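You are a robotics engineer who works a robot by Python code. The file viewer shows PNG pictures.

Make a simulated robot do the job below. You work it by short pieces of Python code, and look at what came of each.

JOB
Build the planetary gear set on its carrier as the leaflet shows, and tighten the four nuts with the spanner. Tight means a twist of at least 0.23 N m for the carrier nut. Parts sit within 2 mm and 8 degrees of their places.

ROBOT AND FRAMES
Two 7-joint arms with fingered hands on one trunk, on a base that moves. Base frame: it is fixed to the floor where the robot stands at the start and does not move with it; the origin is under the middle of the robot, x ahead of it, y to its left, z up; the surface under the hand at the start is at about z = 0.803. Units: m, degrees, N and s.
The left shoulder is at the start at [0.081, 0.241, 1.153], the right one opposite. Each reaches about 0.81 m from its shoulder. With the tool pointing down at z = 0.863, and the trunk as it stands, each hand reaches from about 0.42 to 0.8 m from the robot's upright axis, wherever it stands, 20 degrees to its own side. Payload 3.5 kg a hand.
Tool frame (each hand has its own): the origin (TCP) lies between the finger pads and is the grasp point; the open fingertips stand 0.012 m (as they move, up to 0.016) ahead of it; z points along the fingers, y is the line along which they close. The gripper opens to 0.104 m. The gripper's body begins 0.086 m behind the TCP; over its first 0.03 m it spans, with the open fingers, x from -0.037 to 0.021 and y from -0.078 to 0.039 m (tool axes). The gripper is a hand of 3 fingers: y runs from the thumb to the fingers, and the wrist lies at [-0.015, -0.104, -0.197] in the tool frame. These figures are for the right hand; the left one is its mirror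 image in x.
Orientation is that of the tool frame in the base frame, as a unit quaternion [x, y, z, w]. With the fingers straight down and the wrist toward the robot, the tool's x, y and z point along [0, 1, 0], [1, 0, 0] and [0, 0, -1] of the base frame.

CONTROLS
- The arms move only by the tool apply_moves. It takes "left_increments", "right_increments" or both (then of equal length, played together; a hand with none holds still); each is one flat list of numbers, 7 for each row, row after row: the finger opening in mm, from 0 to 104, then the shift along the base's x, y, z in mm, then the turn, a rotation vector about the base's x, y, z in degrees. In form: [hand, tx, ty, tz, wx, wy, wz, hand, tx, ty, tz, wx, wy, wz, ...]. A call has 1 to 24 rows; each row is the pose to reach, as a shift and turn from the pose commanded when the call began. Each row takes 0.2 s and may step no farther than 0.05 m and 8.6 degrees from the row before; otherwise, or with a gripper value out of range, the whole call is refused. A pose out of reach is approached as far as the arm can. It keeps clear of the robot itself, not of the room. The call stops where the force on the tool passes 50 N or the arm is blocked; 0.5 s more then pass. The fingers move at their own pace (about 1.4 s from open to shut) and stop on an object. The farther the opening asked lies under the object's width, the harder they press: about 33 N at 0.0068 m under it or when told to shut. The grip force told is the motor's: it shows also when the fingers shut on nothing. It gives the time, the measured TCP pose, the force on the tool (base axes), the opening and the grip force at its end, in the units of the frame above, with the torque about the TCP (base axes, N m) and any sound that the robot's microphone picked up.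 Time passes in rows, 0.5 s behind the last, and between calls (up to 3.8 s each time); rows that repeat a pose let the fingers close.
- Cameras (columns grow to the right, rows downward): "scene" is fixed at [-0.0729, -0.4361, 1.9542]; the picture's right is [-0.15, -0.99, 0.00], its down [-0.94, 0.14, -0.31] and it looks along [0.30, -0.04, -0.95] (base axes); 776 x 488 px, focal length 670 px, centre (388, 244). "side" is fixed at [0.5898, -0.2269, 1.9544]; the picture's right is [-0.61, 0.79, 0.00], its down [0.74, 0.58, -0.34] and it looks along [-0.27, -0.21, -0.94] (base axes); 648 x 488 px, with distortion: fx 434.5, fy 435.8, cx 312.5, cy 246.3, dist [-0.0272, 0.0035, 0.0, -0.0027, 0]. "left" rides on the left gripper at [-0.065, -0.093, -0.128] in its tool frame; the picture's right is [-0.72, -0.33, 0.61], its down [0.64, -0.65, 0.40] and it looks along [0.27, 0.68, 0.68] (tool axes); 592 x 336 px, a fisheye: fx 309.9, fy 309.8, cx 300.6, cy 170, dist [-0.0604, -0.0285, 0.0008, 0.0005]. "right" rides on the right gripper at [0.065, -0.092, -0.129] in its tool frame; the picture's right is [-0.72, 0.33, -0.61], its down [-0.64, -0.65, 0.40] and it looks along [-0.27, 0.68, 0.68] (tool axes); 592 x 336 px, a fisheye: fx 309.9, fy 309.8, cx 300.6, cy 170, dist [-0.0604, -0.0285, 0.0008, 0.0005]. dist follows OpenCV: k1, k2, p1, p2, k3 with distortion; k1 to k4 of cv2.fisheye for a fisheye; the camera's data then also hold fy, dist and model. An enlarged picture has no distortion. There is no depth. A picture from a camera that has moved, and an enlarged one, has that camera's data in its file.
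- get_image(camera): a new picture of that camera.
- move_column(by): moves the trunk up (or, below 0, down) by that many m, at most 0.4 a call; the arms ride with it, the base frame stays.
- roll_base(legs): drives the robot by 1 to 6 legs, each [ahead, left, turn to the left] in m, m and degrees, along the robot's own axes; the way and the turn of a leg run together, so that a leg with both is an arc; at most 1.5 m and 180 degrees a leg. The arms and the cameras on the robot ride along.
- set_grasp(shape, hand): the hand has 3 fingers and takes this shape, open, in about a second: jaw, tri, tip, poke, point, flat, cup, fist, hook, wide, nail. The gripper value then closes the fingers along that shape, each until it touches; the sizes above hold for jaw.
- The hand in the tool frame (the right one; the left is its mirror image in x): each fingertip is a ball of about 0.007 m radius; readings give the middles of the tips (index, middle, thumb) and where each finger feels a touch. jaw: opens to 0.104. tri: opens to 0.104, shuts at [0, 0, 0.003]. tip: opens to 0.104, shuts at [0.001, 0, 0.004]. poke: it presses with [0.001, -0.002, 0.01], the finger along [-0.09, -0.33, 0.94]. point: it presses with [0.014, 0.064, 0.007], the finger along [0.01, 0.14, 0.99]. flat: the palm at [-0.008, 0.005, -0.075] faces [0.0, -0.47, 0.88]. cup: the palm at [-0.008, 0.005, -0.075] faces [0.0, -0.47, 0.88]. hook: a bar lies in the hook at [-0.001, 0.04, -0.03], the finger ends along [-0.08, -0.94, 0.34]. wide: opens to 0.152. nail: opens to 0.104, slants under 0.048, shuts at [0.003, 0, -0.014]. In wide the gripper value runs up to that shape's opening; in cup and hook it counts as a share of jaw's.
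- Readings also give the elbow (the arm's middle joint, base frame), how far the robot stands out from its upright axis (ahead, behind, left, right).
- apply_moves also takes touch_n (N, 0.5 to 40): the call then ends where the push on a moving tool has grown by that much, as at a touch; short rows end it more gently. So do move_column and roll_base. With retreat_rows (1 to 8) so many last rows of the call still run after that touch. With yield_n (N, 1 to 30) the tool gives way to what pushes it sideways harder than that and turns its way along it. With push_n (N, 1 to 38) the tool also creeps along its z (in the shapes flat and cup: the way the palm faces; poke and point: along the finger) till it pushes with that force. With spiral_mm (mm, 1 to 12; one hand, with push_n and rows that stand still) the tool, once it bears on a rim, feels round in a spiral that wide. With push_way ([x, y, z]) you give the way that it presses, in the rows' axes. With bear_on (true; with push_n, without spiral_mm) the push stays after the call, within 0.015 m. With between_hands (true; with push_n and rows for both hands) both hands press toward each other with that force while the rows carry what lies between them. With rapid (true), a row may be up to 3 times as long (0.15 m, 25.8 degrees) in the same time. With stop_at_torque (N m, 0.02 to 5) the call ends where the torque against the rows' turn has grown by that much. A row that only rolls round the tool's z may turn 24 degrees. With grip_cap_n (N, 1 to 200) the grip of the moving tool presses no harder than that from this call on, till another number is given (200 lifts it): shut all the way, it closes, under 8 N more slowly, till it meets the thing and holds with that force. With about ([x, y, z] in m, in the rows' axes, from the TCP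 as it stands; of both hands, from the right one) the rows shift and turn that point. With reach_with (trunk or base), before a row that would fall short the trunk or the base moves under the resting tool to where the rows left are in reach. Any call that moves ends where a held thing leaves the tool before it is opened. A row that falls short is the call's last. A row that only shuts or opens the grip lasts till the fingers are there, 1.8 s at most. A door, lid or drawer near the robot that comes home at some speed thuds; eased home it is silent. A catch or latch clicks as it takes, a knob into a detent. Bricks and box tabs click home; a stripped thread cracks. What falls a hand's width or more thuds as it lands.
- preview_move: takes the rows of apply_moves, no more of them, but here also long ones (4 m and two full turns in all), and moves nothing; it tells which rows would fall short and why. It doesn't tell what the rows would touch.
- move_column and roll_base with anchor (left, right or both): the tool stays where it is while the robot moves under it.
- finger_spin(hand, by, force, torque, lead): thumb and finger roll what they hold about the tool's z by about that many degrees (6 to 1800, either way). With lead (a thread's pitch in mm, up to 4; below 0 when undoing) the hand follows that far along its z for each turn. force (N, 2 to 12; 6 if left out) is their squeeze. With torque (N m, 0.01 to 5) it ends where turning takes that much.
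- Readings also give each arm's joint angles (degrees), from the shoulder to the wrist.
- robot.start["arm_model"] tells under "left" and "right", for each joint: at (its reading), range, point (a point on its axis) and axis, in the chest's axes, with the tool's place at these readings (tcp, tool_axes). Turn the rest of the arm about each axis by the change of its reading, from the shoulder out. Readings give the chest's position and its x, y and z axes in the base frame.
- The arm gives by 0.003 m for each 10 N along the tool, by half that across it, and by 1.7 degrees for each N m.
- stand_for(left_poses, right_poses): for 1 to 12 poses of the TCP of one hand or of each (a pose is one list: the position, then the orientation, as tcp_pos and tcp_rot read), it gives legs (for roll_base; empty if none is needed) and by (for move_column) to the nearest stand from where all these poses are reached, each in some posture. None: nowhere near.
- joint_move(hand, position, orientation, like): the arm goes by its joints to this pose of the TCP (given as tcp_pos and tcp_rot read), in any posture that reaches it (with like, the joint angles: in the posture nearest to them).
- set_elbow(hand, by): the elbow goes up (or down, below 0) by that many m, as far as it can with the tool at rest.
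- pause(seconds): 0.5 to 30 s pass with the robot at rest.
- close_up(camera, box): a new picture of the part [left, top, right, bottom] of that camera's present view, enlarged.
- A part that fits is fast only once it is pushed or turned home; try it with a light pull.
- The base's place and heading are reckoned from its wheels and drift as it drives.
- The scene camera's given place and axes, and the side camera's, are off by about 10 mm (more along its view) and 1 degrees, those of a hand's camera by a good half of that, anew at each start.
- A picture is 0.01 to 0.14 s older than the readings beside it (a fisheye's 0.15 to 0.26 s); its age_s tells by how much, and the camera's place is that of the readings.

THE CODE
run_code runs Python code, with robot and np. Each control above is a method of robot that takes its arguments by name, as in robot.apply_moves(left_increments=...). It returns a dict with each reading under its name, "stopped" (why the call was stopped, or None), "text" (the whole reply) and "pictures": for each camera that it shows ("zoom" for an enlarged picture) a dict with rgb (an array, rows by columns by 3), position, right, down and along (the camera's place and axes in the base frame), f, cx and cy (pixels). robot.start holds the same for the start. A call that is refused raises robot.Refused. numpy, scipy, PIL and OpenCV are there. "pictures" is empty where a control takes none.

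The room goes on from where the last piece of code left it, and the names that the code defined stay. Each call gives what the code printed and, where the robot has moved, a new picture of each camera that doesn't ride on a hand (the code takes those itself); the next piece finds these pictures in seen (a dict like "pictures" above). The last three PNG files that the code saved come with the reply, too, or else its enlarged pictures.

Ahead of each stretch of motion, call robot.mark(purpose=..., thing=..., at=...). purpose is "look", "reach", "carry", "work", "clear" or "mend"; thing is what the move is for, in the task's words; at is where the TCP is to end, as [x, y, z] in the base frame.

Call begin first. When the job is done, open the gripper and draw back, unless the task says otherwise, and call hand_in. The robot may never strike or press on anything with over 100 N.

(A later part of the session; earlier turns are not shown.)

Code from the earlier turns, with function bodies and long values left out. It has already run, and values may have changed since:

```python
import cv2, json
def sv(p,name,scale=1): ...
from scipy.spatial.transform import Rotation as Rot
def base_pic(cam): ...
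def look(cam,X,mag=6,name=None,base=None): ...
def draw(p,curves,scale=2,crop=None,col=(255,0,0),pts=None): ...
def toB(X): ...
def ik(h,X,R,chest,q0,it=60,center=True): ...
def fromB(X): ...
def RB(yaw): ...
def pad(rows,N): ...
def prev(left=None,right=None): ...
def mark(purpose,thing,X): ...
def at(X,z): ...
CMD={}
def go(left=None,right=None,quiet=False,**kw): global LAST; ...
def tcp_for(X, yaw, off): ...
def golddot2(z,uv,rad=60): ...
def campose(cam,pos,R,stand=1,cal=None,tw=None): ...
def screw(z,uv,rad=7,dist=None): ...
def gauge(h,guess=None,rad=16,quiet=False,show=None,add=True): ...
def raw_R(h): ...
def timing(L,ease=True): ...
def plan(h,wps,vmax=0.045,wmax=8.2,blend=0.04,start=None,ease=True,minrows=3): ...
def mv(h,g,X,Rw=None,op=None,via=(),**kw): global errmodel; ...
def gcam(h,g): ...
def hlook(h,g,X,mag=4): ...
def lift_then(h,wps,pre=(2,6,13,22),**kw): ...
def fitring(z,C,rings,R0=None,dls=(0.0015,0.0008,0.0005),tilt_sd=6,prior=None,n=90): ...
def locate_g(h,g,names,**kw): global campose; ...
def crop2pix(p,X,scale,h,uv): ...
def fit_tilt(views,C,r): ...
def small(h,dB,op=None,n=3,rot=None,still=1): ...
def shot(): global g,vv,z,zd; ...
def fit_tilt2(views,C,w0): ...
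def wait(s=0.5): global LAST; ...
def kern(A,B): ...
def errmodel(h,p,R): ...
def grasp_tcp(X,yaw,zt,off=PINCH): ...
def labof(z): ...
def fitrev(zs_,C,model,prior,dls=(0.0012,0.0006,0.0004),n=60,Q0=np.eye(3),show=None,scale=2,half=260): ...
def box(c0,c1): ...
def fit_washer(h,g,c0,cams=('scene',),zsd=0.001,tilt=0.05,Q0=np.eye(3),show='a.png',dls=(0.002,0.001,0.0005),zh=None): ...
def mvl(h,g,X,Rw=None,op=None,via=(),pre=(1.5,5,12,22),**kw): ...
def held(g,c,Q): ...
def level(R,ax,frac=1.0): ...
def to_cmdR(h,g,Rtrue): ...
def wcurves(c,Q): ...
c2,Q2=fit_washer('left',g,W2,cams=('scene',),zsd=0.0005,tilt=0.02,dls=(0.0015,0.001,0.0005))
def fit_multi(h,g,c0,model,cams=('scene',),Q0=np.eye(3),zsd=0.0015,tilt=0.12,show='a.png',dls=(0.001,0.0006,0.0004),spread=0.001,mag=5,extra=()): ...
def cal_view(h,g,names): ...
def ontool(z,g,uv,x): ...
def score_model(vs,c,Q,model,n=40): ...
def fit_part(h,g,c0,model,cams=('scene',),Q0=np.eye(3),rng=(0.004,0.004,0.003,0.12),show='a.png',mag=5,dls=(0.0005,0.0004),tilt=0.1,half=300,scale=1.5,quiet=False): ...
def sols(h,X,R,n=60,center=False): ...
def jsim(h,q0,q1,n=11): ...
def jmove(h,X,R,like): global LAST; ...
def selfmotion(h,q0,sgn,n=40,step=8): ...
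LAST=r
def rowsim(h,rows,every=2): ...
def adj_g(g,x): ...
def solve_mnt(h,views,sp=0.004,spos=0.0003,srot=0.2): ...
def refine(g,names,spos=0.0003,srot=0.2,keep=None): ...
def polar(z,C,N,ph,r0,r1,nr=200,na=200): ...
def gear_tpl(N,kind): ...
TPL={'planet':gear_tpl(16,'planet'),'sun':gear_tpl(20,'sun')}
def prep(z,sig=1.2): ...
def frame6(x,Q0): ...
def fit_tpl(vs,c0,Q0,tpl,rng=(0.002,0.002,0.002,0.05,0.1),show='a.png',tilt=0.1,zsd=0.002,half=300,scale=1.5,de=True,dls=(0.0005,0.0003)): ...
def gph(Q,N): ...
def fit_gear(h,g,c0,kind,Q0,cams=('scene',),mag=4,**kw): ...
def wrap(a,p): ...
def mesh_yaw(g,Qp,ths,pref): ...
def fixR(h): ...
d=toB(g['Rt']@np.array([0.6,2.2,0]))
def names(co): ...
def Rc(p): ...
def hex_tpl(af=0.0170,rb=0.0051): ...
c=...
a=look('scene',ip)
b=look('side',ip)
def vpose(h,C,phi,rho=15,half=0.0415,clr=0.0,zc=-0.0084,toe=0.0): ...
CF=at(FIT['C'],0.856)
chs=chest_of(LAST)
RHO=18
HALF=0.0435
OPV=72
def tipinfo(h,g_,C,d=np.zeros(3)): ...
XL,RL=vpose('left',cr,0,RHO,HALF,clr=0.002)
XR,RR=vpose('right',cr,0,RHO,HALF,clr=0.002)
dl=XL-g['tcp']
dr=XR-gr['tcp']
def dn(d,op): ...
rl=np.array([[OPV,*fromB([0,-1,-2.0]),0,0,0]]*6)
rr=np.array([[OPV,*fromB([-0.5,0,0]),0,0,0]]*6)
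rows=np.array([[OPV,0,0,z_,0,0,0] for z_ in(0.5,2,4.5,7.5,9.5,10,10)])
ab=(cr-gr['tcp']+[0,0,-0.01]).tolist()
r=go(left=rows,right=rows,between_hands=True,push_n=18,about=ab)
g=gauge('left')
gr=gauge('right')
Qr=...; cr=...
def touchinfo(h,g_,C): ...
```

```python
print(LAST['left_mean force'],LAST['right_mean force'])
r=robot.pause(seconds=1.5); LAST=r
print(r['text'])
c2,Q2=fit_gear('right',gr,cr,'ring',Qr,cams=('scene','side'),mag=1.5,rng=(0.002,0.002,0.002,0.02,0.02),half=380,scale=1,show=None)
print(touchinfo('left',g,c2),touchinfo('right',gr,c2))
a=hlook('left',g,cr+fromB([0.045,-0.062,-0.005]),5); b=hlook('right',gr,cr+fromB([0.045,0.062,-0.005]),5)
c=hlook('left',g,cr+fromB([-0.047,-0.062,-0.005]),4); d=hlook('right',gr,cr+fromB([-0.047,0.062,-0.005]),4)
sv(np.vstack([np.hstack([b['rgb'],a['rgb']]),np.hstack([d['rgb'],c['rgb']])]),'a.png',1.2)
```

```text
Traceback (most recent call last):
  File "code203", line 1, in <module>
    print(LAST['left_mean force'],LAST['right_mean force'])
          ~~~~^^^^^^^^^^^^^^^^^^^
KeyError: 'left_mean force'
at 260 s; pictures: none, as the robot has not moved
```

```python
r=robot.pause(seconds=1.5); LAST=r
print(r['text'])
c2,Q2=fit_gear('right',gr,cr,'ring',Qr,cams=('scene','side'),mag=1.5,rng=(0.002,0.002,0.002,0.02,0.02),half=380,scale=1,show=None)
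print(touchinfo('left',g,c2),touchinfo('right',gr,c2))
a=hlook('left',g,cr+fromB([0.045,-0.062,-0.005]),5); b=hlook('right',gr,cr+fromB([0.045,0.062,-0.005]),5)
c=hlook('left',g,cr+fromB([-0.047,-0.062,-0.005]),4); d=hlook('right',gr,cr+fromB([-0.047,0.062,-0.005]),4)
sv(np.vstack([np.hstack([b['rgb'],a['rgb']]),np.hstack([d['rgb'],c['rgb']])]),'a.png',1.2)
```

```text
clock: 261.7
left_tcp_pos: [0.3619, -0.6606, 0.8353]
left_tcp_rot: [0.783, 0.604, -0.121, 0.09]
left_wrist_force: [4.2, 16.1, -2.2]
left_mean force: [5.34, 16.04, -2.12]
left_ft_torque: [0.06, -0.02, 0.28]
left_opening: 0.0728
left_finger_force: 3.7
left_shape: jaw
left_fingertips: [[-0.0024, 0.047, 0.0033], [0.0103, 0.042, 0.0034], [0.0083, -0.046, 0.0024]]
left_touch: [[-0.0045, 0.0465, 0.0029], -, [0.0032, -0.0432, 0.0028]]
left_joint angles: [74.9, -5.8, -82.8, 71.2, 28.1, -70.4, 91.3]
left_elbow: [0.2729, -0.2845, 1.0292]
right_tcp_pos: [0.3158, -0.7786, 0.8377]
right_tcp_rot: [0.834, 0.532, 0.128, -0.078]
right_wrist_force: [-4.9, -16.8, -5.3]
right_mean force: [-5.1, -16.16, -4.09]
right_ft_torque: [-0.16, 0.08, -0.41]
right_opening: 0.0718
right_finger_force: 1.5
right_shape: wide
right_fingertips: [[0.0012, 0.0459, 0.0027], [-0.0112, 0.0382, 0.0042], [-0.0063, -0.0456, 0.0019]]
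right_touch: [[0.0041, 0.0483, 0.0063], -, [-0.0001, -0.0416, 0.0039]]
right_joint angles: [34.3, 47.9, -26.8, 106.9, 42.8, -64.7, 44.5]
right_elbow: [-0.086, -0.8367, 0.97]
trunk travel left (down, up): [-0.249, 0.505]
robot x, y, heading: [-0.124, -0.3383, -18.8]
stands out: [0.628, 0.24, 0.298, 0.533]
chest position: [-0.0602, -0.363, 1.1548]
chest axes: [[0.9326, -0.3173, -0.1721], [0.3221, 0.9467, 0.0002], [0.1629, -0.0556, 0.9851]]
 ring B [ 566.51 -566.71  832.58] axis [-0.017  0.001] phase -1.59 off [61.19  0.55 19.09] ax [ 0.295 -0.01 ] ([400, 387, 322], 0.135)
[(74.9, 55.0, -2.9), (76.6, 128.0, -4.6)] [(75.4, -56.0, -4.4), (75.8, -129.0, -3.9)]
at 262 s; pictures: scene, side, a.png
```

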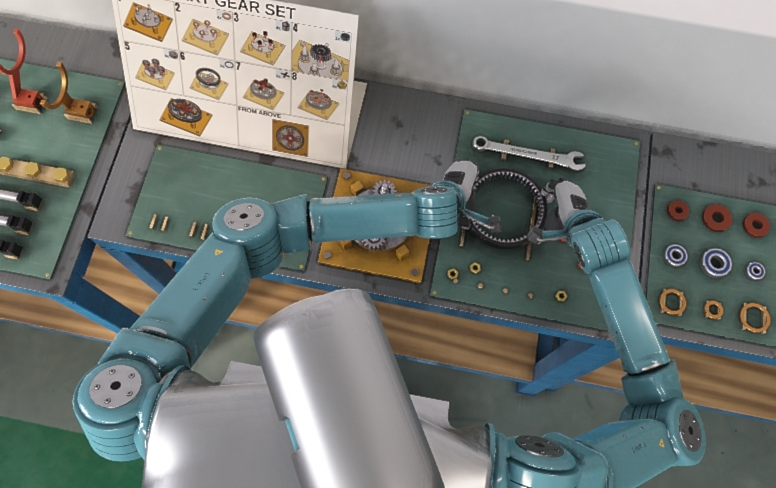

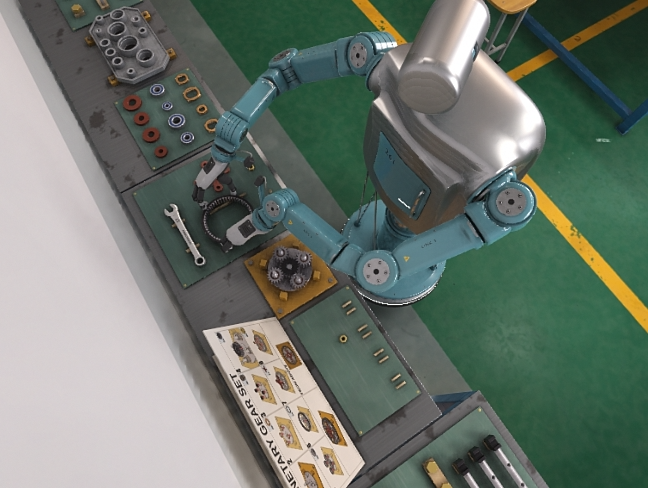

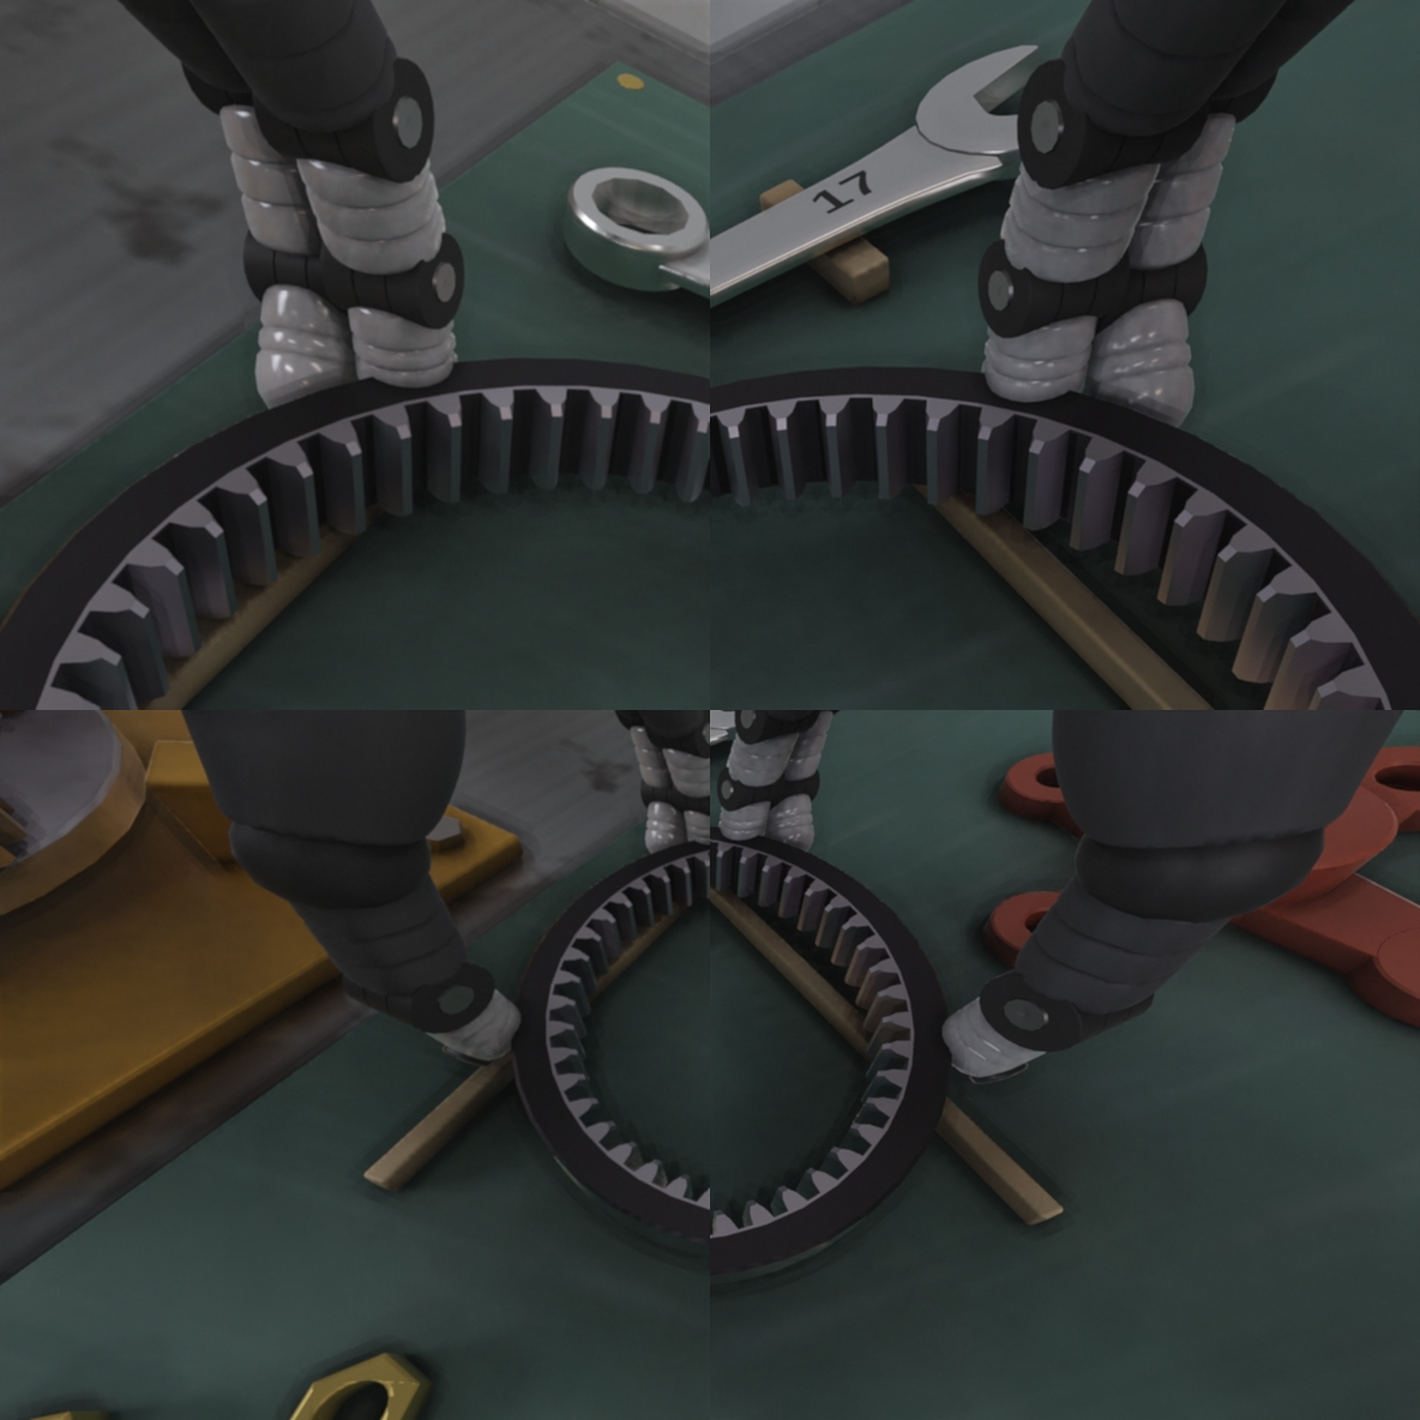

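```python
cr,Qr=c2,Q2
def wpose(h,C,ang,zc=-0.0075,rr_=0.0695):
    """wall pinch at bench angle ang (deg): thumb outside, two fingers inside"""
    s=1 if h=='left' else -1
    R_=RB(ang-180); X_=np.array(C)+fromB([rr_*np.cos(np.radians(ang)),rr_*np.sin(np.radians(ang)),zc])
    return X_-R_@np.array([s*0.0015,0,0.0035]),R_
def walk(h,q,A,B_,n=10):
    for f_ in np.linspace(1/n,1,n):
        Rf=Rot.from_rotvec(Rot.from_matrix(B_[1]@A[1].T).as_rotvec()*f_).as_matrix()@A[1]
        q,e,m,j,el_=ik(h,A[0]+(B_[0]-A[0])*f_,Rf,chs,q,it=12,center=False)
    return q,f"{h[0]} {np.round(q).astype(int).tolist()} m{m:.0f}j{j} e{e:.3f} el{np.round(toB(el_),2)}"
crl=at(cr,0.8314)
for a0 in(60,75,90,105,120):
    out=[]
    for h,da in(('left',0),('right',-180)):
        q=np.array(LAST[h+'_joint angles']); P1=wpose(h,crl,a0+da); q,s=walk(h,q,CMD[h],P1,20); out.append('pick '+s)
        for a1 in(45,135):
            P2=wpose(h,CF+[0,0,0.05],a1+da); q2,s=walk(h,q,P1,P2,20); out.append(f'   {a1} '+s)
    print(a0,*out,sep='\n   ')
```

```text
60
   pick l [84, -23, -69, 2, 99, -79, -94] m0j2 e0.139 el[ 0.34 -0.26  1.09]
      45 l [103, -23, -70, 2, 94, -109, -146] m0j2 e0.303 el[ 0.35 -0.26  1.18]
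      135 l [170, -23, -77, 2, 92, -104, -172] m0j1 e1.211 el[ 0.17 -0.26  1.4 ]
   pick r [46, 51, -37, 94, 81, -67, -37] m48j6 e0.000 el[ 0.23 -0.82  1.  ]
      45 r [55, 26, -51, 124, 43, -89, 26] m20j4 e0.000 el[ 0.3  -0.71  0.97]
      135 r [83, 3, -55, 42, 90, -104, -95] m11j6 e0.000 el[ 0.38 -0.59  1.08]
75
   pick l [81, -16, -74, 25, 99, -69, -73] m7j2 e0.058 el[ 0.35 -0.23  1.07]
      45 l [88, 6, -70, 41, 104, -100, -99] m15j6 e0.000 el[ 0.38 -0.11  1.1 ]
      135 l [81, 40, -80, 124, 54, -67, 40] m20j4 e0.000 el[0.32 0.06 1.08]
   pick r [53, 46, -38, 80, 88, -77, -58] m38j6 e0.000 el[ 0.26 -0.8   1.  ]
      45 r [55, 26, -51, 124, 43, -89, 26] m20j4 e0.000 el[ 0.3  -0.71  0.97]
      135 r [82, 3, -54, 42, 90, -104, -95] m11j6 e0.000 el[ 0.38 -0.59  1.08]
90
   pick l [83, -21, -75, 16, 99, -61, -65] m2j2 e0.000 el[ 0.34 -0.25  1.08]
      45 l [88, 6, -73, 41, 107, -99, -99] m16j6 e0.000 el[ 0.38 -0.11  1.1 ]
      135 l [85, 41, -84, 124, 55, -64, 42] m20j4 e0.000 el[0.32 0.06 1.09]
   pick r [62, 38, -41, 63, 90, -88, -78] m27j6 e0.000 el[ 0.3  -0.77  1.02]
      45 r [55, 26, -51, 124, 43, -89, 26] m20j4 e0.000 el[ 0.3  -0.71  0.97]
      135 r [82, 3, -54, 42, 89, -105, -95] m10j6 e0.000 el[ 0.38 -0.59  1.08]
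105
   pick l [82, -6, -85, 53, 85, -49, -23] m17j2 e0.000 el[ 0.36 -0.18  1.06]
      45 l [89, 7, -75, 41, 109, -99, -100] m16j6 e0.000 el[ 0.38 -0.11  1.1 ]
      135 l [87, 41, -87, 124, 55, -63, 43] m20j4 e0.000 el[0.32 0.06 1.1 ]
   pick r [73, 28, -45, 39, 88, -97, -100] m18j6 e0.000 el[ 0.35 -0.72  1.04]
      45 r [55, 26, -51, 124, 43, -89, 26] m20j4 e0.000 el[ 0.3  -0.71  0.96]
      135 r [82, 2, -53, 42, 88, -105, -95] m10j6 e0.000 el[ 0.38 -0.59  1.07]
120
   pick l [83, -3, -91, 66, 67, -47, 13] m20j2 e0.000 el[ 0.37 -0.16  1.06]
      45 l [90, 7, -76, 41, 111, -98, -100] m17j6 e0.000 el[ 0.38 -0.11  1.11]
      135 l [88, 41, -88, 124, 55, -62, 44] m20j4 e0.000 el[0.32 0.06 1.1 ]
   pick r [87, 12, -51, 2, 81, -103, -130] m0j4 e0.025 el[ 0.39 -0.64  1.1 ]
      45 r [170, -23, -46, 2, 85, -98, -172] m0j1 e1.231 el[ 0.16 -0.46  1.41]
      135 r [81, 2, -49, 42, 85, -106, -96] m9j6 e0.000 el[ 0.38 -0.58  1.07]
at 262 s; pictures: none, as the robot has not moved
```

```python
A0=99.3
PL=wpose('left',crl,A0); PR=wpose('right',crl,A0-180)
mark('mend','ring gear',PR[0])
up_=np.array([0,0,0.022])
CMD['left']=(CMD['left'][0]+fromB([0,-0.0026,0.0003]),RL); CMD['right']=(CMD['right'][0]+fromB([0,0.0026,0.0006]),RR)
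gl0=dict(g); gl0['tcp']=g['tcp']+fromB([0,-0.0026,0.0003]); gr0=dict(gr); gr0['tcp']=gr['tcp']+fromB([0,0.0026,0.0006])
def relrows(h,g0,P_,s):
    pre=np.array([[OPV,*fromB([0,s*a,b]),0,0,0] for a,b in((1,-2.5),(6,-3),(14,-2),(19,3))])
    d=pre[-1,1:4]/1e3; p,R_=CMD[h]
    g1=dict(g0); g1['tcp']=g0['tcp']+d; CMD[h]=(p+d,R_)
    try: rows=mv(h,g1,P_[0]+up_,P_[1],30,via=[(at(g1['tcp'],0.856),None,55,0.012),(at(g1['tcp']*0.6+P_[0]*0.4,0.860),Rot.from_rotvec(0.4*Rot.from_matrix(P_[1]@R_.T).as_rotvec()).as_matrix()@R_,30,0.01)],vmax=0.03,wmax=8.0)
    finally: CMD[h]=(p,R_)
    rows[:,1:4]+=d*1e3
    return np.vstack([pre,rows])
rl=relrows('left',gl0,PL,1); rr=relrows('right',gr0,PR,-1)
print(len(rl),len(rr)); print(np.round(np.c_[pad(rl,len(rr)),rr],0))
rowsim('right',rr,4); rowsim('left',rl,4); prev(left=rl,right=rr)
```

```text
18 21
[[ 72.   0.   1.  -2.   0.   0.   0.  72.  -0.  -1.  -2.   0.   0.   0.]
 [ 72.   2.   6.  -3.   0.   0.   0.  72.  -2.  -6.  -3.   0.   0.   0.]
 [ 72.   5.  13.  -2.   0.   0.   0.  72.  -5. -13.  -2.   0.   0.   0.]
 [ 72.   6.  18.   3.   0.   0.   0.  72.  -6. -18.   3.   0.   0.   0.]
 [ 61.   6.  18.  16.   0.  -0.  -0.  61.  -6. -18.  15.  -0.  -0.   0.]
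 [ 51.   5.  17.  24.   1.  -1.  -7.  52.  -5. -17.  22.  -1.  -1.   7.]
 [ 44.   4.  17.  26.   2.  -3. -15.  46.  -4. -17.  24.  -3.  -1.  14.]
 [ 39.   3.  16.  27.   3.  -4. -23.  42.  -3. -16.  25.  -4.  -2.  22.]
 [ 35.   2.  15.  27.   4.  -6. -30.  38.  -1. -16.  25.  -5.  -3.  29.]
 [ 33.   0.  15.  26.   5.  -8. -38.  35.  -0. -15.  25.  -6.  -3.  36.]
 [ 31.  -1.  14.  25.   6.  -9. -45.  33.   1. -15.  25.  -8.  -4.  44.]
 [ 30.  -2.  14.  24.   7. -11. -53.  32.   2. -14.  24.  -9.  -5.  51.]
 [ 30.  -3.  13.  23.   8. -12. -61.  31.   4. -14.  23. -10.  -6.  58.]
 [ 30.  -5.  13.  21.   8. -14. -68.  30.   5. -13.  22. -12.  -6.  66.]
 [ 30.  -6.  12.  19.   9. -15. -76.  30.   6. -13.  21. -13.  -7.  73.]
 [ 30.  -7.  12.  18.  10. -16. -81.  30.   7. -12.  20. -14.  -8.  80.]
 [ 30.  -7.  11.  18.  10. -17. -83.  30.   9. -12.  19. -16.  -8.  88.]
 [ 30.  -7.  11.  18.  10. -17. -84.  30.  10. -12.  17. -17.  -9.  95.]
 [ 30.  -7.  11.  18.  10. -17. -84.  30.  11. -11.  16. -18.  -9. 100.]
 [ 30.  -7.  11.  18.  10. -17. -84.  30.  11. -11.  16. -18. -10. 102.]
 [ 30.  -7.  11.  18.  10. -17. -84.  30.  11. -11.  16. -18. -10. 102.]]
   [ 34  48 -27 106  45 -64  43] [ 0.21 -0.82  0.97] 0.0
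   [ 35  51 -25 106  49 -64  41] [ 0.2  -0.83  0.98] 0.0
   [ 43  52 -29  95  73 -62   0] [ 0.22 -0.83  1.  ] 0.0
   [ 53  46 -32  80  87 -74 -39] [ 0.26 -0.81  1.01] 0.0
   [ 64  38 -38  63  91 -89 -71] [ 0.31 -0.77  1.02] 0.0
   [ 69  34 -42  55  89 -96 -86] [ 0.33 -0.75  1.04] 0.0
   [ 75  -5 -83  71  28 -69  91] [ 0.35 -0.17  1.03] 0.0
   [ 76  -1 -82  77  30 -71  90] [ 0.36 -0.15  1.03] 0.0
   [ 81   3 -84  77  46 -55  57] [ 0.37 -0.13  1.06] 0.0
   [ 84   1 -86  65  74 -47   8] [ 0.37 -0.14  1.07] 0.0
   [ 84  -6 -82  51  90 -54 -31] [ 0.37 -0.18  1.07] 0.0
   [ 84  -6 -82  50  90 -54 -32] [ 0.37 -0.18  1.07] 0.0
21 rows: every row is in reach
left fingertips at the last pose, as now bent (base frame): [[0.337, -0.703, 0.853], [0.351, -0.701, 0.852], [0.364, -0.613, 0.855]]
right fingertips at the last pose, as now bent (base frame): [[0.337, -0.735, 0.852], [0.347, -0.745, 0.851], [0.327, -0.826, 0.852]]
at 262 s; pictures: scene, side
```

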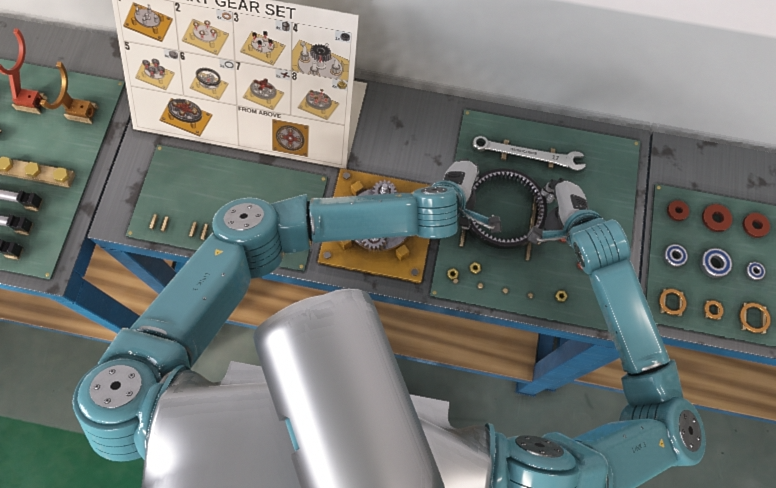

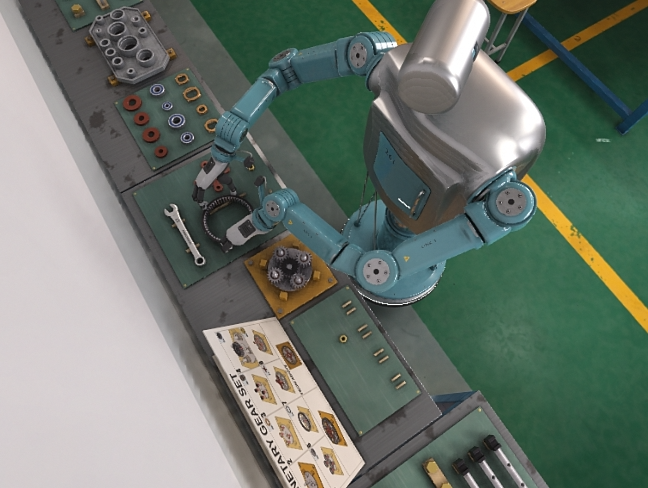

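```python
for rws in(rl,rr): rws[1:,0]=rws[:-1,0].copy()
r=go(left=rl,right=rr)
for h in('left','right'): print(h,np.round(np.array(r[h+'_fingertips'])*1e3,1).tolist())
g=gauge('left'); gr=gauge('right')
cr,Qr=fit_gear('right',gr,crl,'ring',-1.5,cams=('scene','side'),mag=1.5,rng=(0.004,0.004,0.002,0.01,0.04),half=380,scale=1,show=None)
print(tipinfo('left',g,cr),tipinfo('right',gr,cr))
sv(np.vstack([base_pic('left')['rgb'],base_pic('right')['rgb']]),'b.png',2)
```

```text
(resync)
  read-cmd [-1.8 -7.6  2.8]
  (resync)
  read-cmd [-1.5  7.4  2.3]
left t=266.2 B=[ 552.4 -505.4  852.1] yaw=-80.5 tilt=[ 0.1 -0.1] F=[-1.2  0.1 -0.1] T=[-0.02 -0.03 -0.03] open=29.9 gf=0.1 q=[84.0, -7.5, -81.6, 49.4, 89.6, -54.7, -31.6]
right t=266.2 B=[ 575.  -628.3  852.3] yaw=99.5 tilt=[0.9 0.3] F=[-0.4 -0.3 -0.1] T=[-0.03 -0.01 -0.01] open=28.7 gf=0.1 q=[68.6, 32.7, -40.3, 54.6, 88.9, -96.6, -86.1]
  > left joints allow a turn about the tool's z of: [10.0, -90.0]
  > right joints allow a turn about the tool's z of: [160.0, -30.0]
left [[-5.7, 22.3, 3.9], [11.2, 21.8, 4.0], [0.7, -23.0, 3.2]]
right [[5.8, 22.4, 3.4], [-11.1, 21.8, 3.7], [0.1, -22.8, 3.3]]
 gauge {'scene': 4, 'side': 0} rms px 0.23 TRUE [ 553.23 -504.8   850.85] yaw -80.58 | -read [ 2.  -3.4 -4.7] -fk [ 1.7 -3.5 -4.6] -cmd [ 1.9 -3.5 -4.7]
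 gauge {'scene': 4, 'side': 4} rms px 0.21 TRUE [ 576.01 -628.82  851.26] yaw 99.48 | -read [ 2.4 -6.7 -4.5] -fk [ 1.5 -6.9 -3.9] -cmd [ 2.  -6.8 -4.2]
 ring B [ 563.75 -567.31  831.18] axis [-0.001  0.003] phase -1.68 off [ 1.9  62.37 21.09] ax [0.004 0.019] ([256, 358, 330], 0.109)
(array([41.5, 43. , 86.4]), array([108.,  85.,  99.]), array([15.7, 15.6, 16.5])) (array([40.4, 42.9, 85.5]), array([-86., -63., -79.]), array([17.1, 16.7, 16.4]))
at 266 s; pictures: scene, side, b.png
```

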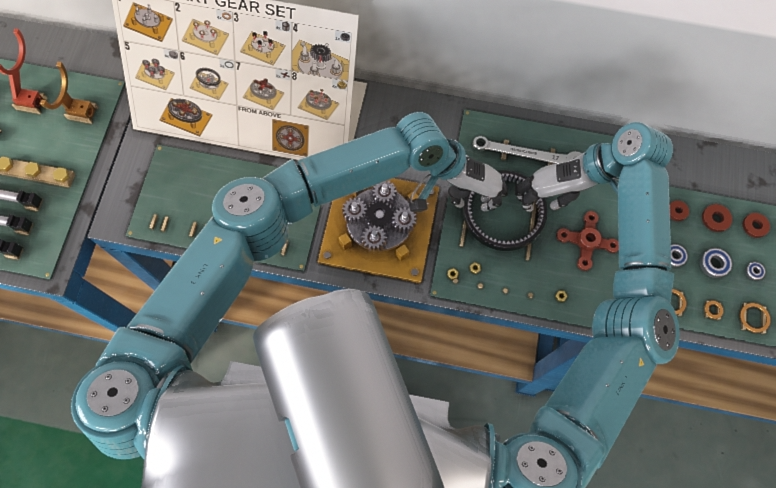

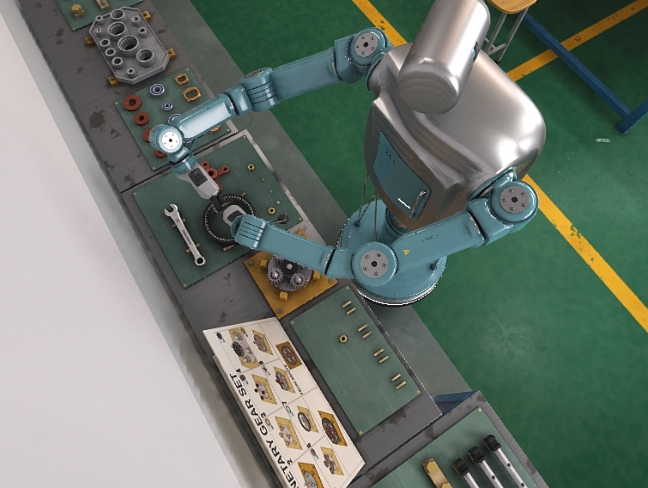

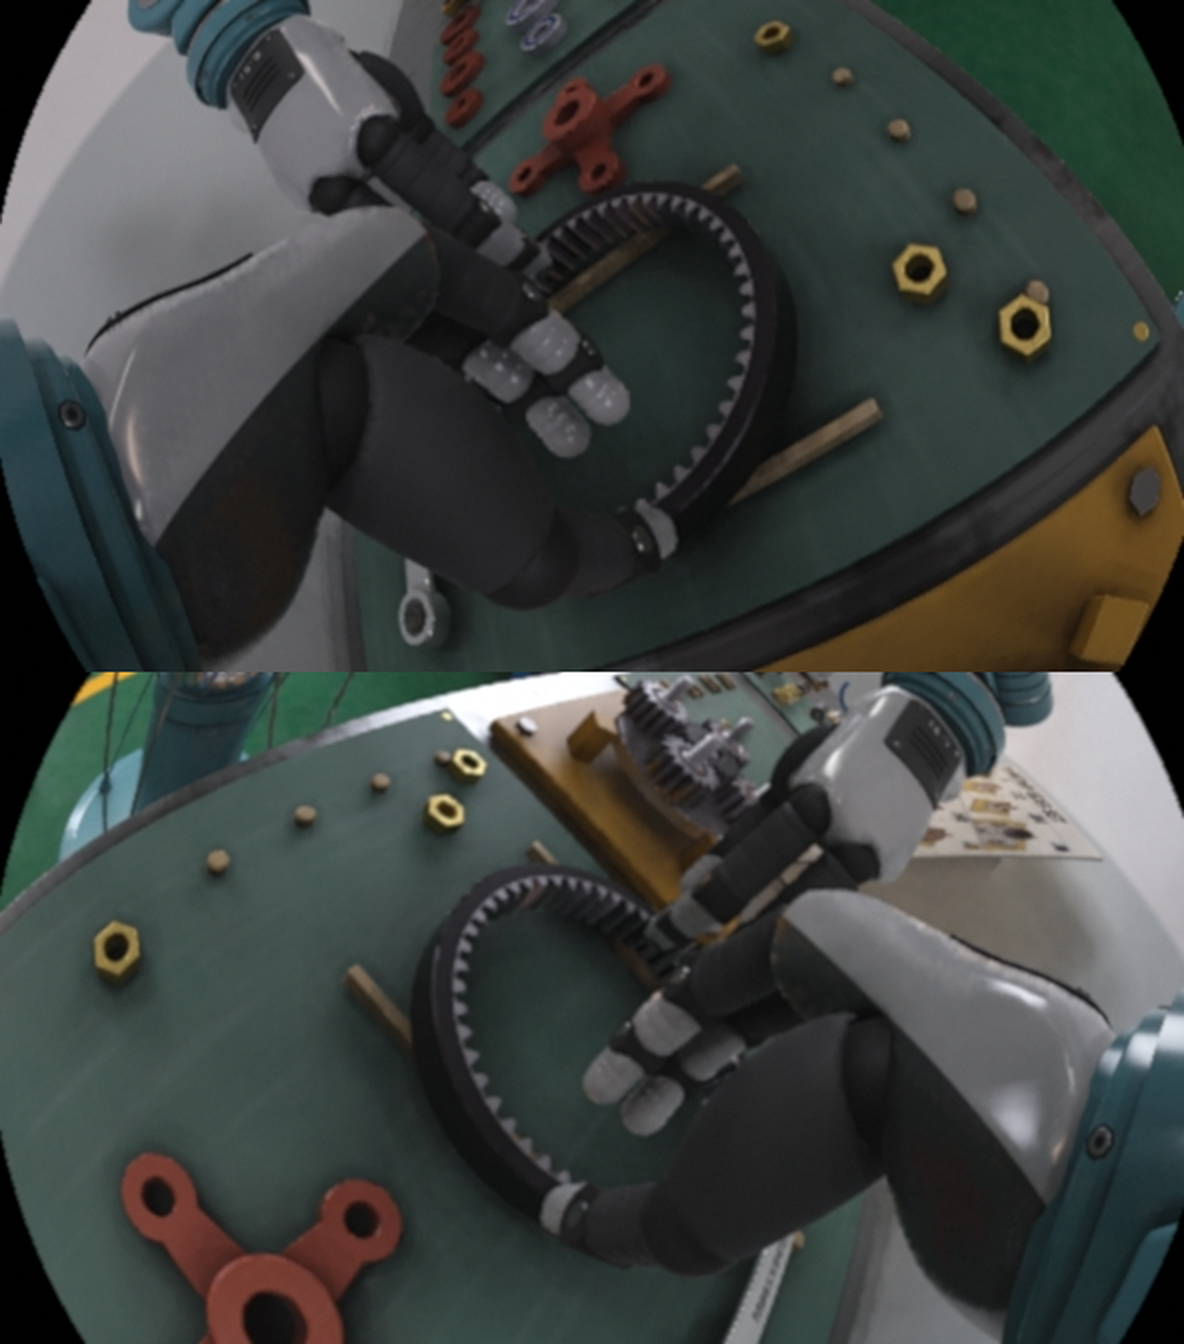

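```python
crl=at(cr,0.8314)
fixR('left'); fixR('right')
PL=wpose('left',crl,99.3,-0.008,0.0693); PR=wpose('right',crl,99.3-180,-0.008,0.0693)
mark('reach','ring gear',PR[0])
def torows(h,g_,P_,op,fr=((0.7,0.25),(1,0.62),(1,0.92),(1,1),(1,1))):
    d=(P_[0]-g_['tcp'])*1e3; w=np.degrees(Rot.from_matrix(P_[1]@g_['Rt'].T).as_rotvec()); print(h,np.round(toB(d),1),np.round(w,2))
    return np.array([[op,d[0]*a,d[1]*a,d[2]*b,*(w*a)] for a,b in fr])
r=go(left=torows('left',g,PL,30),right=torows('right',gr,PR,30))
g=gauge('left'); gr=gauge('right')
print(tipinfo('left',g,cr),tipinfo('right',gr,cr))
c2,Q2=fit_gear('left',g,cr,'ring',Qr,cams=('scene','side'),mag=1.5,rng=(0.002,0.002,0.002,0.01,0.02),half=380,scale=1,show=None)
c2,Q2=fit_gear('right',gr,cr,'ring',Qr,cams=('scene','side'),mag=1.5,rng=(0.002,0.002,0.002,0.01,0.02),half=380,scale=1,show=None)
sv(np.hstack([hlook('left',g,g['tcp'],3)['rgb'],hlook('right',gr,gr['tcp'],3)['rgb']]),'b.png',1.2)
```

```text
left [ -2.2   5.6 -24. ] [-0.12  0.08 -0.12]
right [ -2.5  -7.1 -24.4] [-0.94 -0.01 -0.18]
  read-cmd [-2.1  0.1  1.5]
  read-cmd [-0.7 -0.3 -0.4]
left t=267.4 B=[ 548.3 -499.6  829.6] yaw=-80.5 tilt=[ 0.1 -0.1] F=[0.7 0.1 0.7] T=[ 0.03 -0.01  0.01] open=29.9 gf=0.0 q=[81.4, -6.7, -82.0, 49.7, 88.4, -53.1, -32.7]
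right t=267.4 B=[ 572.4 -635.8  826.9] yaw=99.6 tilt=[0.1 0. ] F=[ 0.4 -0.1  0.5] T=[ 0.01 -0.03  0.  ] open=28.7 gf=0.2 q=[66.5, 32.9, -40.6, 53.7, 87.8, -94.8, -88.5]
  > left joints allow a turn about the tool's z of: [10.0, -100.0]
  > right joints allow a turn about the tool's z of: [160.0, -30.0]
 gauge {'scene': 4, 'side': 0} rms px 0.18 TRUE [ 550.62 -499.53  827.64] yaw -80.59 | -read [ 3.5 -3.9 -5.5] -fk [ 2.2 -3.8 -4.6] -cmd [ 1.4 -3.8 -3.9]
 gauge {'scene': 4, 'side': 4} rms px 0.08 TRUE [ 572.61 -634.53  827.6 ] yaw 99.49 | -read [ 1.8 -5.1 -3.1] -fk [ 1.8 -5.2 -3.5] -cmd [ 1.1 -5.4 -3.5]
(array([47.3, 48.1, 92. ]), array([109.,  88., 100.]), array([-7.5, -7.6, -6.7])) (array([46.1, 46.8, 90.6]), array([-91., -70., -82.]), array([-6.9, -7.3, -6.9]))
 ring B [ 564.39 -567.4   829.62] axis [-0.013  0.008] phase -1.81 off [ 2.5  69.2  -2.07] ax [-0.01  -0.011] ([229, 342, 238], 0.235)
 ring B [ 563.74 -567.32  831.2 ] axis [-0.001  0.   ] phase -1.66 off [-2.33 67.76 -3.55] ax [0.002 0.001] ([254, 357, 347], 0.104)
at 267 s; pictures: scene, side, b.png
```

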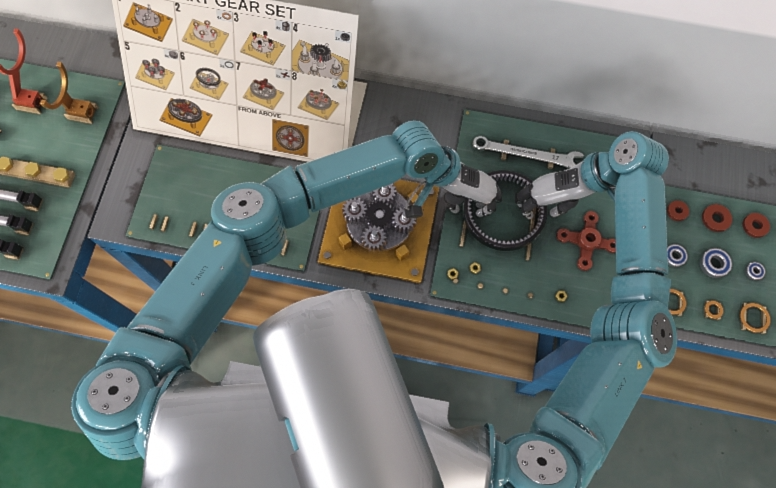

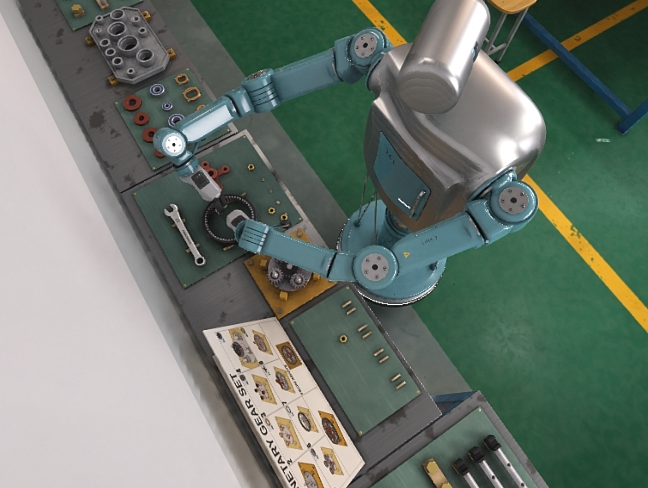

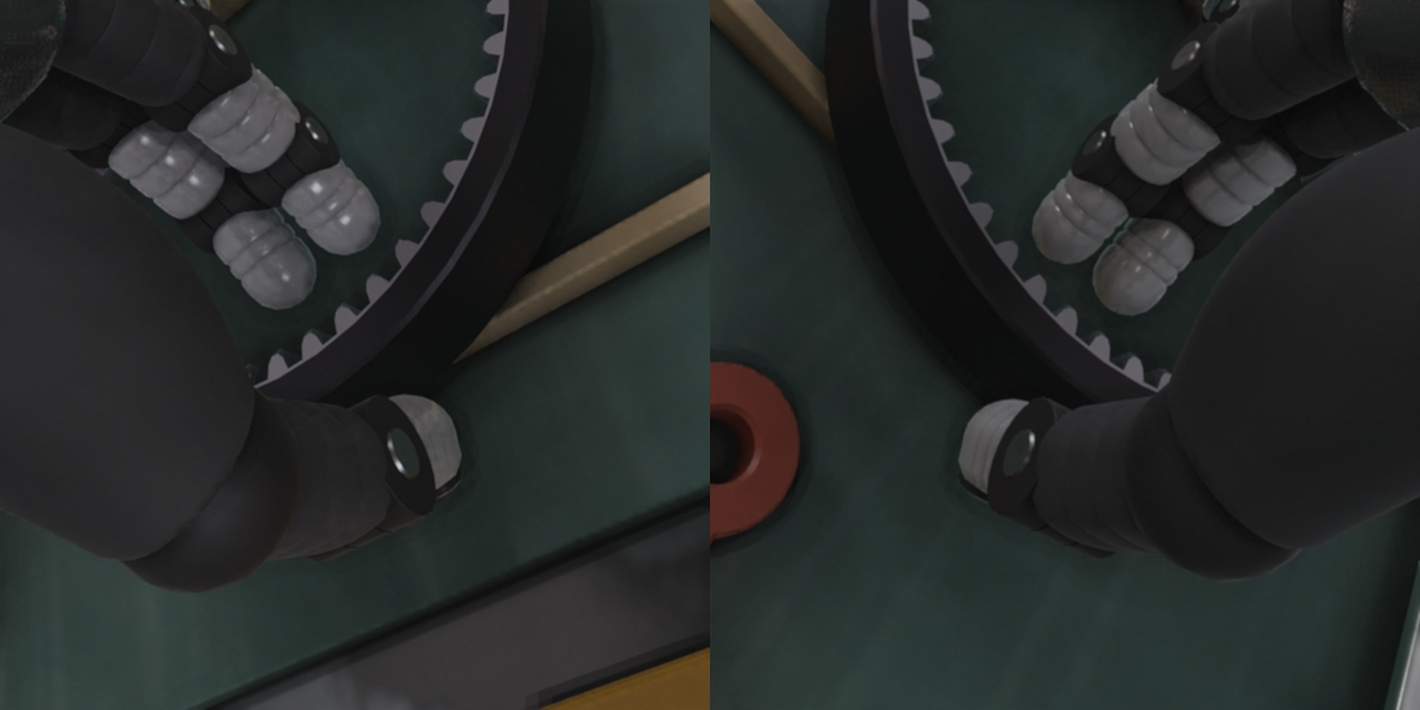

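```python
dl=g['Rt']@np.array([0.5,0,2.8]); dr=gr['Rt']@np.array([-0.5,-1.4,1.5])
rl=np.array([[24,*dl*0.8,0,0,0]]+[[0,*dl,0,0,0]]*5); rr=np.array([[24,*dr*0.8,0,0,0]]+[[0,*dr,0,0,0]]*5)
r=go(left=rl,right=rr,grip_cap_n=26)
g=gauge('left'); gr=gauge('right')
c2,Q2=fit_gear('right',gr,cr,'ring',Qr,cams=('scene','side'),mag=1.5,rng=(0.002,0.002,0.002,0.01,0.02),half=380,scale=1,show=None)
print(touchinfo('left',g,c2),touchinfo('right',gr,c2))
for h in('left','right'): print(h,np.round(np.array(r[h+'_fingertips'])*1e3,1).tolist())
sv(np.hstack([hlook('left',g,g['tcp'],3)['rgb'],hlook('right',gr,gr['tcp'],3)['rgb']]),'b.png',1.2)
```

```text
read-cmd [-1.2 -1.1  0.6]
  read-cmd [-0.5 -1.   0. ]
left t=270.2 B=[ 549.7 -500.7  825.9] yaw=-81.1 tilt=[0.2 0.1] F=[-2.2  0.6 -0.5] T=[-0.03 -0.   -0.07] open=6.5 gf=26.9 q=[81.6, -7.2, -83.5, 48.2, 90.8, -52.3, -34.5]
right t=270.2 B=[ 573.4 -637.4  825.9] yaw=99.5 tilt=[-0.4  0. ] F=[-0.9 -1.   0. ] T=[0.06 0.06 0.06] open=6.3 gf=25.4 q=[66.6, 32.5, -40.9, 52.5, 87.3, -94.5, -89.3]
  > left_touch: [[-0.0038, 0.0069, 0.0034], [0.0135, 0.0043, 0.0034], [-0.0004, -0.0088, 0.0019]]
  > right_touch: [[0.0022, 0.0067, 0.0036], [-0.0105, 0.0056, 0.0031], [-0.0028, -0.006, 0.0018]]
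  > left joints allow a turn about the tool's z of: [10.0, -100.0]
  > right joints allow a turn about the tool's z of: [160.0, -30.0]
 gauge {'scene': 4, 'side': 2} rms px 0.16 TRUE [ 549.3  -500.19  825.97] yaw -80.99 | -read [ 0.9 -3.5 -3.4] -fk [ 1.3 -3.2 -4.8] -cmd [-0.4 -4.6 -2.8]
 gauge {'scene': 4, 'side': 4} rms px 0.14 TRUE [ 573.31 -636.2   825.26] yaw 99.45 | -read [ 1.6 -4.8 -4.3] -fk [ 1.4 -4.4 -4.7] -cmd [ 1.1 -5.8 -4.3]
 ring B [ 565.82 -566.31  831.52] axis [ 0.003 -0.001] phase -1.96 off [-4.07 70.15 -6.56] ax [-0.001 -0.005] ([232, 142, 214], 0.248)
[(61.8, 108.0, -9.0), (64.0, 92.0, -9.0), (77.0, 104.0, -7.4)] [(63.8, -86.0, -9.9), (64.9, -75.0, -9.4), (76.2, -82.0, -8.0)]
left [[-5.3, 8.0, 3.8], [11.0, 8.9, 4.5], [-0.1, -12.9, 1.9]]
right [[3.3, 8.4, 4.5], [-10.7, 10.2, 3.1], [-2.7, -10.4, 2.4]]
at 270 s; pictures: scene, side, b.png
```

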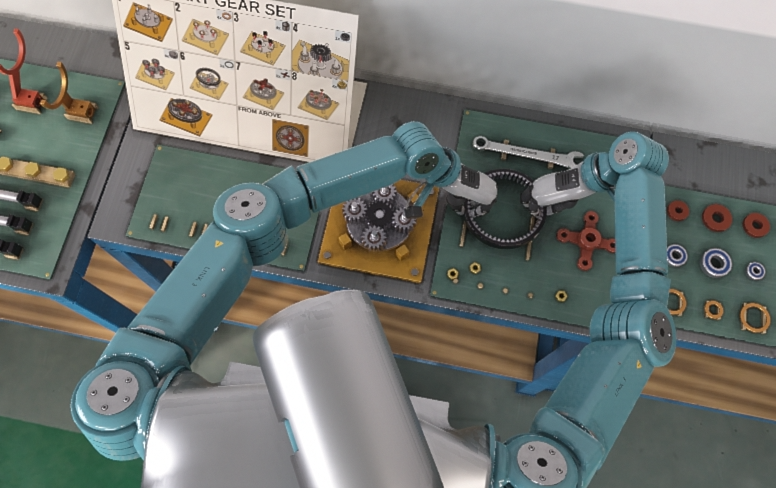

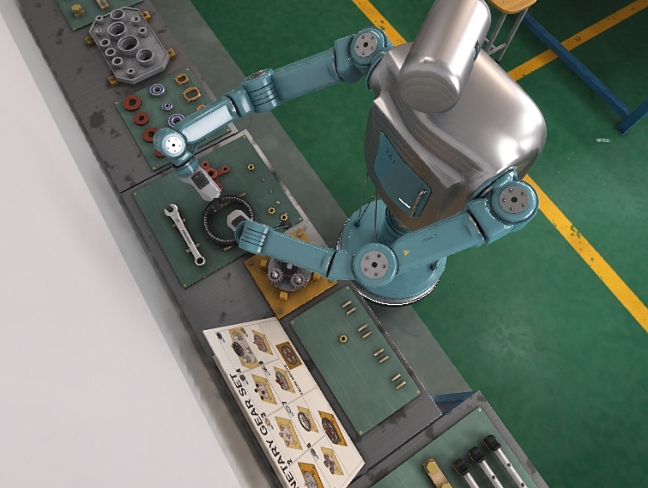

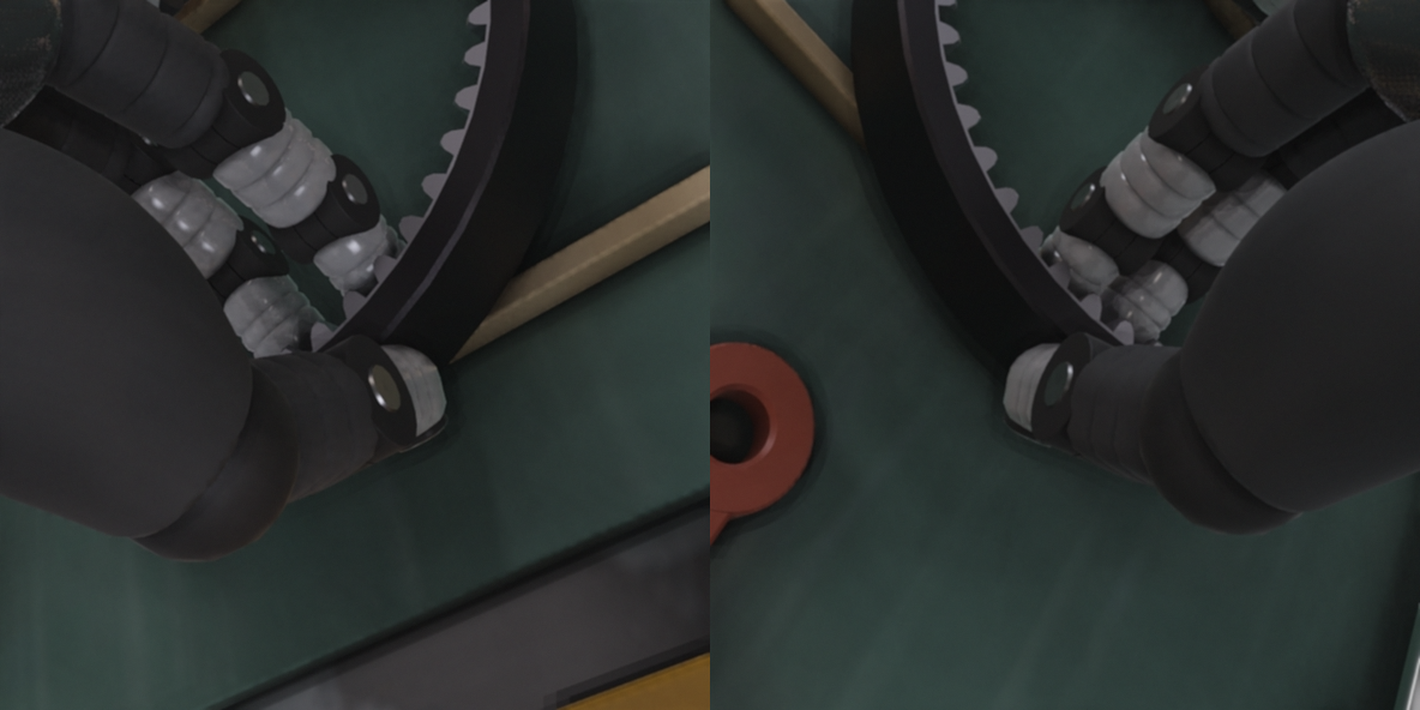

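```python
mark('carry','ring gear',gr['tcp']+[0,0,0.01])
rows=np.array([[0,0,0,z_,0,0,0] for z_ in(1,3.5,7,9.5,10,10,10)])
r=go(left=rows,right=rows)
print(r.get('left_mean force'),r.get('right_mean force'))
g=gauge('left'); gr=gauge('right')
cr,Qr=fit_gear('right',gr,c2+[0,0,0.008],'ring',Q2,cams=('scene','side'),mag=1.5,rng=(0.003,0.003,0.004,0.04,0.03),half=380,scale=1,show=None)
print(touchinfo('left',g,cr),touchinfo('right',gr,cr))
def fit_ring(c0,Q0,rng=(0.002,0.002,0.002,0.02,0.02),show='a.png',views=('right','left','scene','side')):
    vs=[hlook(v,{'left':g,'right':gr}[v],c0,1.5) if v in('left','right') else look(v,c0) for v in views]
    c,Q,q=fit_tpl(vs,np.array(c0),Q0,TPL['ring'],rng=rng,show=None)
    if show: sv(np.hstack([cv2.resize(draw(z,[TPL['ring'][0]@Q.T+c],1.5,(c,300 if z['cam'] in('left','right','side') else 450)),(600,600)) for z in vs[:3]]),show)
    print(' ring',views,np.round(toB(c)*1e3,2),'axis',np.round(toB(Q[:,2])[:2],4),'phase',round(gph(Q,52),2),q); return c,Q
c3,Q3=fit_ring(cr,Qr,views=('scene','side'),show='a.png')
```

```text
read-cmd [-0.6 -0.5  1.3]
  read-cmd [1.  0.2 0.2]
left t=271.9 B=[ 550.3 -499.9  836.4] yaw=-80.7 tilt=[-0.   0.1] F=[ 0.4  0.1 -3.4] T=[-0.04  0.06 -0.14] open=6.1 gf=26.2 q=[82.6, -6.7, -83.1, 49.4, 90.6, -53.0, -33.1]
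right t=271.9 B=[ 574.8 -636.   835.9] yaw=99.5 tilt=[-0.4  0.1] F=[ 1.2 -0.4 -4.3] T=[0.02 0.06 0.04] open=5.8 gf=25.9 q=[67.2, 32.9, -40.5, 53.8, 87.5, -95.5, -88.0]
  > left_touch: [[-0.0025, 0.0053, 0.0024], [0.0092, 0.0052, 0.0039], [0.0019, -0.0074, 0.0028]]
  > right_touch: [[0.0014, 0.0073, 0.0046], [-0.0114, 0.0053, 0.0028], [-0.0019, -0.0052, 0.0017]]
  > left joints allow a turn about the tool's z of: [10.0, -100.0]
  > right joints allow a turn about the tool's z of: [160.0, -30.0]
[-0.44, -0.8, -3.59] [0.25, 0.43, -3.89]
 gauge {'scene': 4, 'side': 0} rms px 0.25 TRUE [ 551.53 -499.67  835.04] yaw -80.76 | -read [ 2.4 -3.5 -5.1] -fk [ 2.4 -3.7 -4.1] -cmd [ 1.8 -4.1 -3.7]
 gauge {'scene': 4, 'side': 4} rms px 0.11 TRUE [ 574.02 -636.29  835.91] yaw 99.47 | -read [ 0.8 -6.1 -3.9] -fk [ 2.1 -5.7 -2.9] -cmd [ 1.8 -5.9 -3.7]
 ring B [ 569.16 -566.    841.64] axis [-0.003  0.003] phase -3.39 off [-6.76 70.11 -6.03] ax [ 0.005 -0.   ] ([209, 357, 348], 0.093)
[(63.7, 108.0, -9.0), (63.1, 97.0, -10.5), (75.8, 103.0, -9.4)] [(63.4, -88.0, -10.4), (65.0, -76.0, -8.6), (75.5, -84.0, -7.4)]
 ring ('scene', 'side') [ 569.18 -565.97  841.61] axis [-0.0025  0.0034] phase -3.4 ([353, 343], 0.08)
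at 272 s; pictures: scene, side, a.png
```

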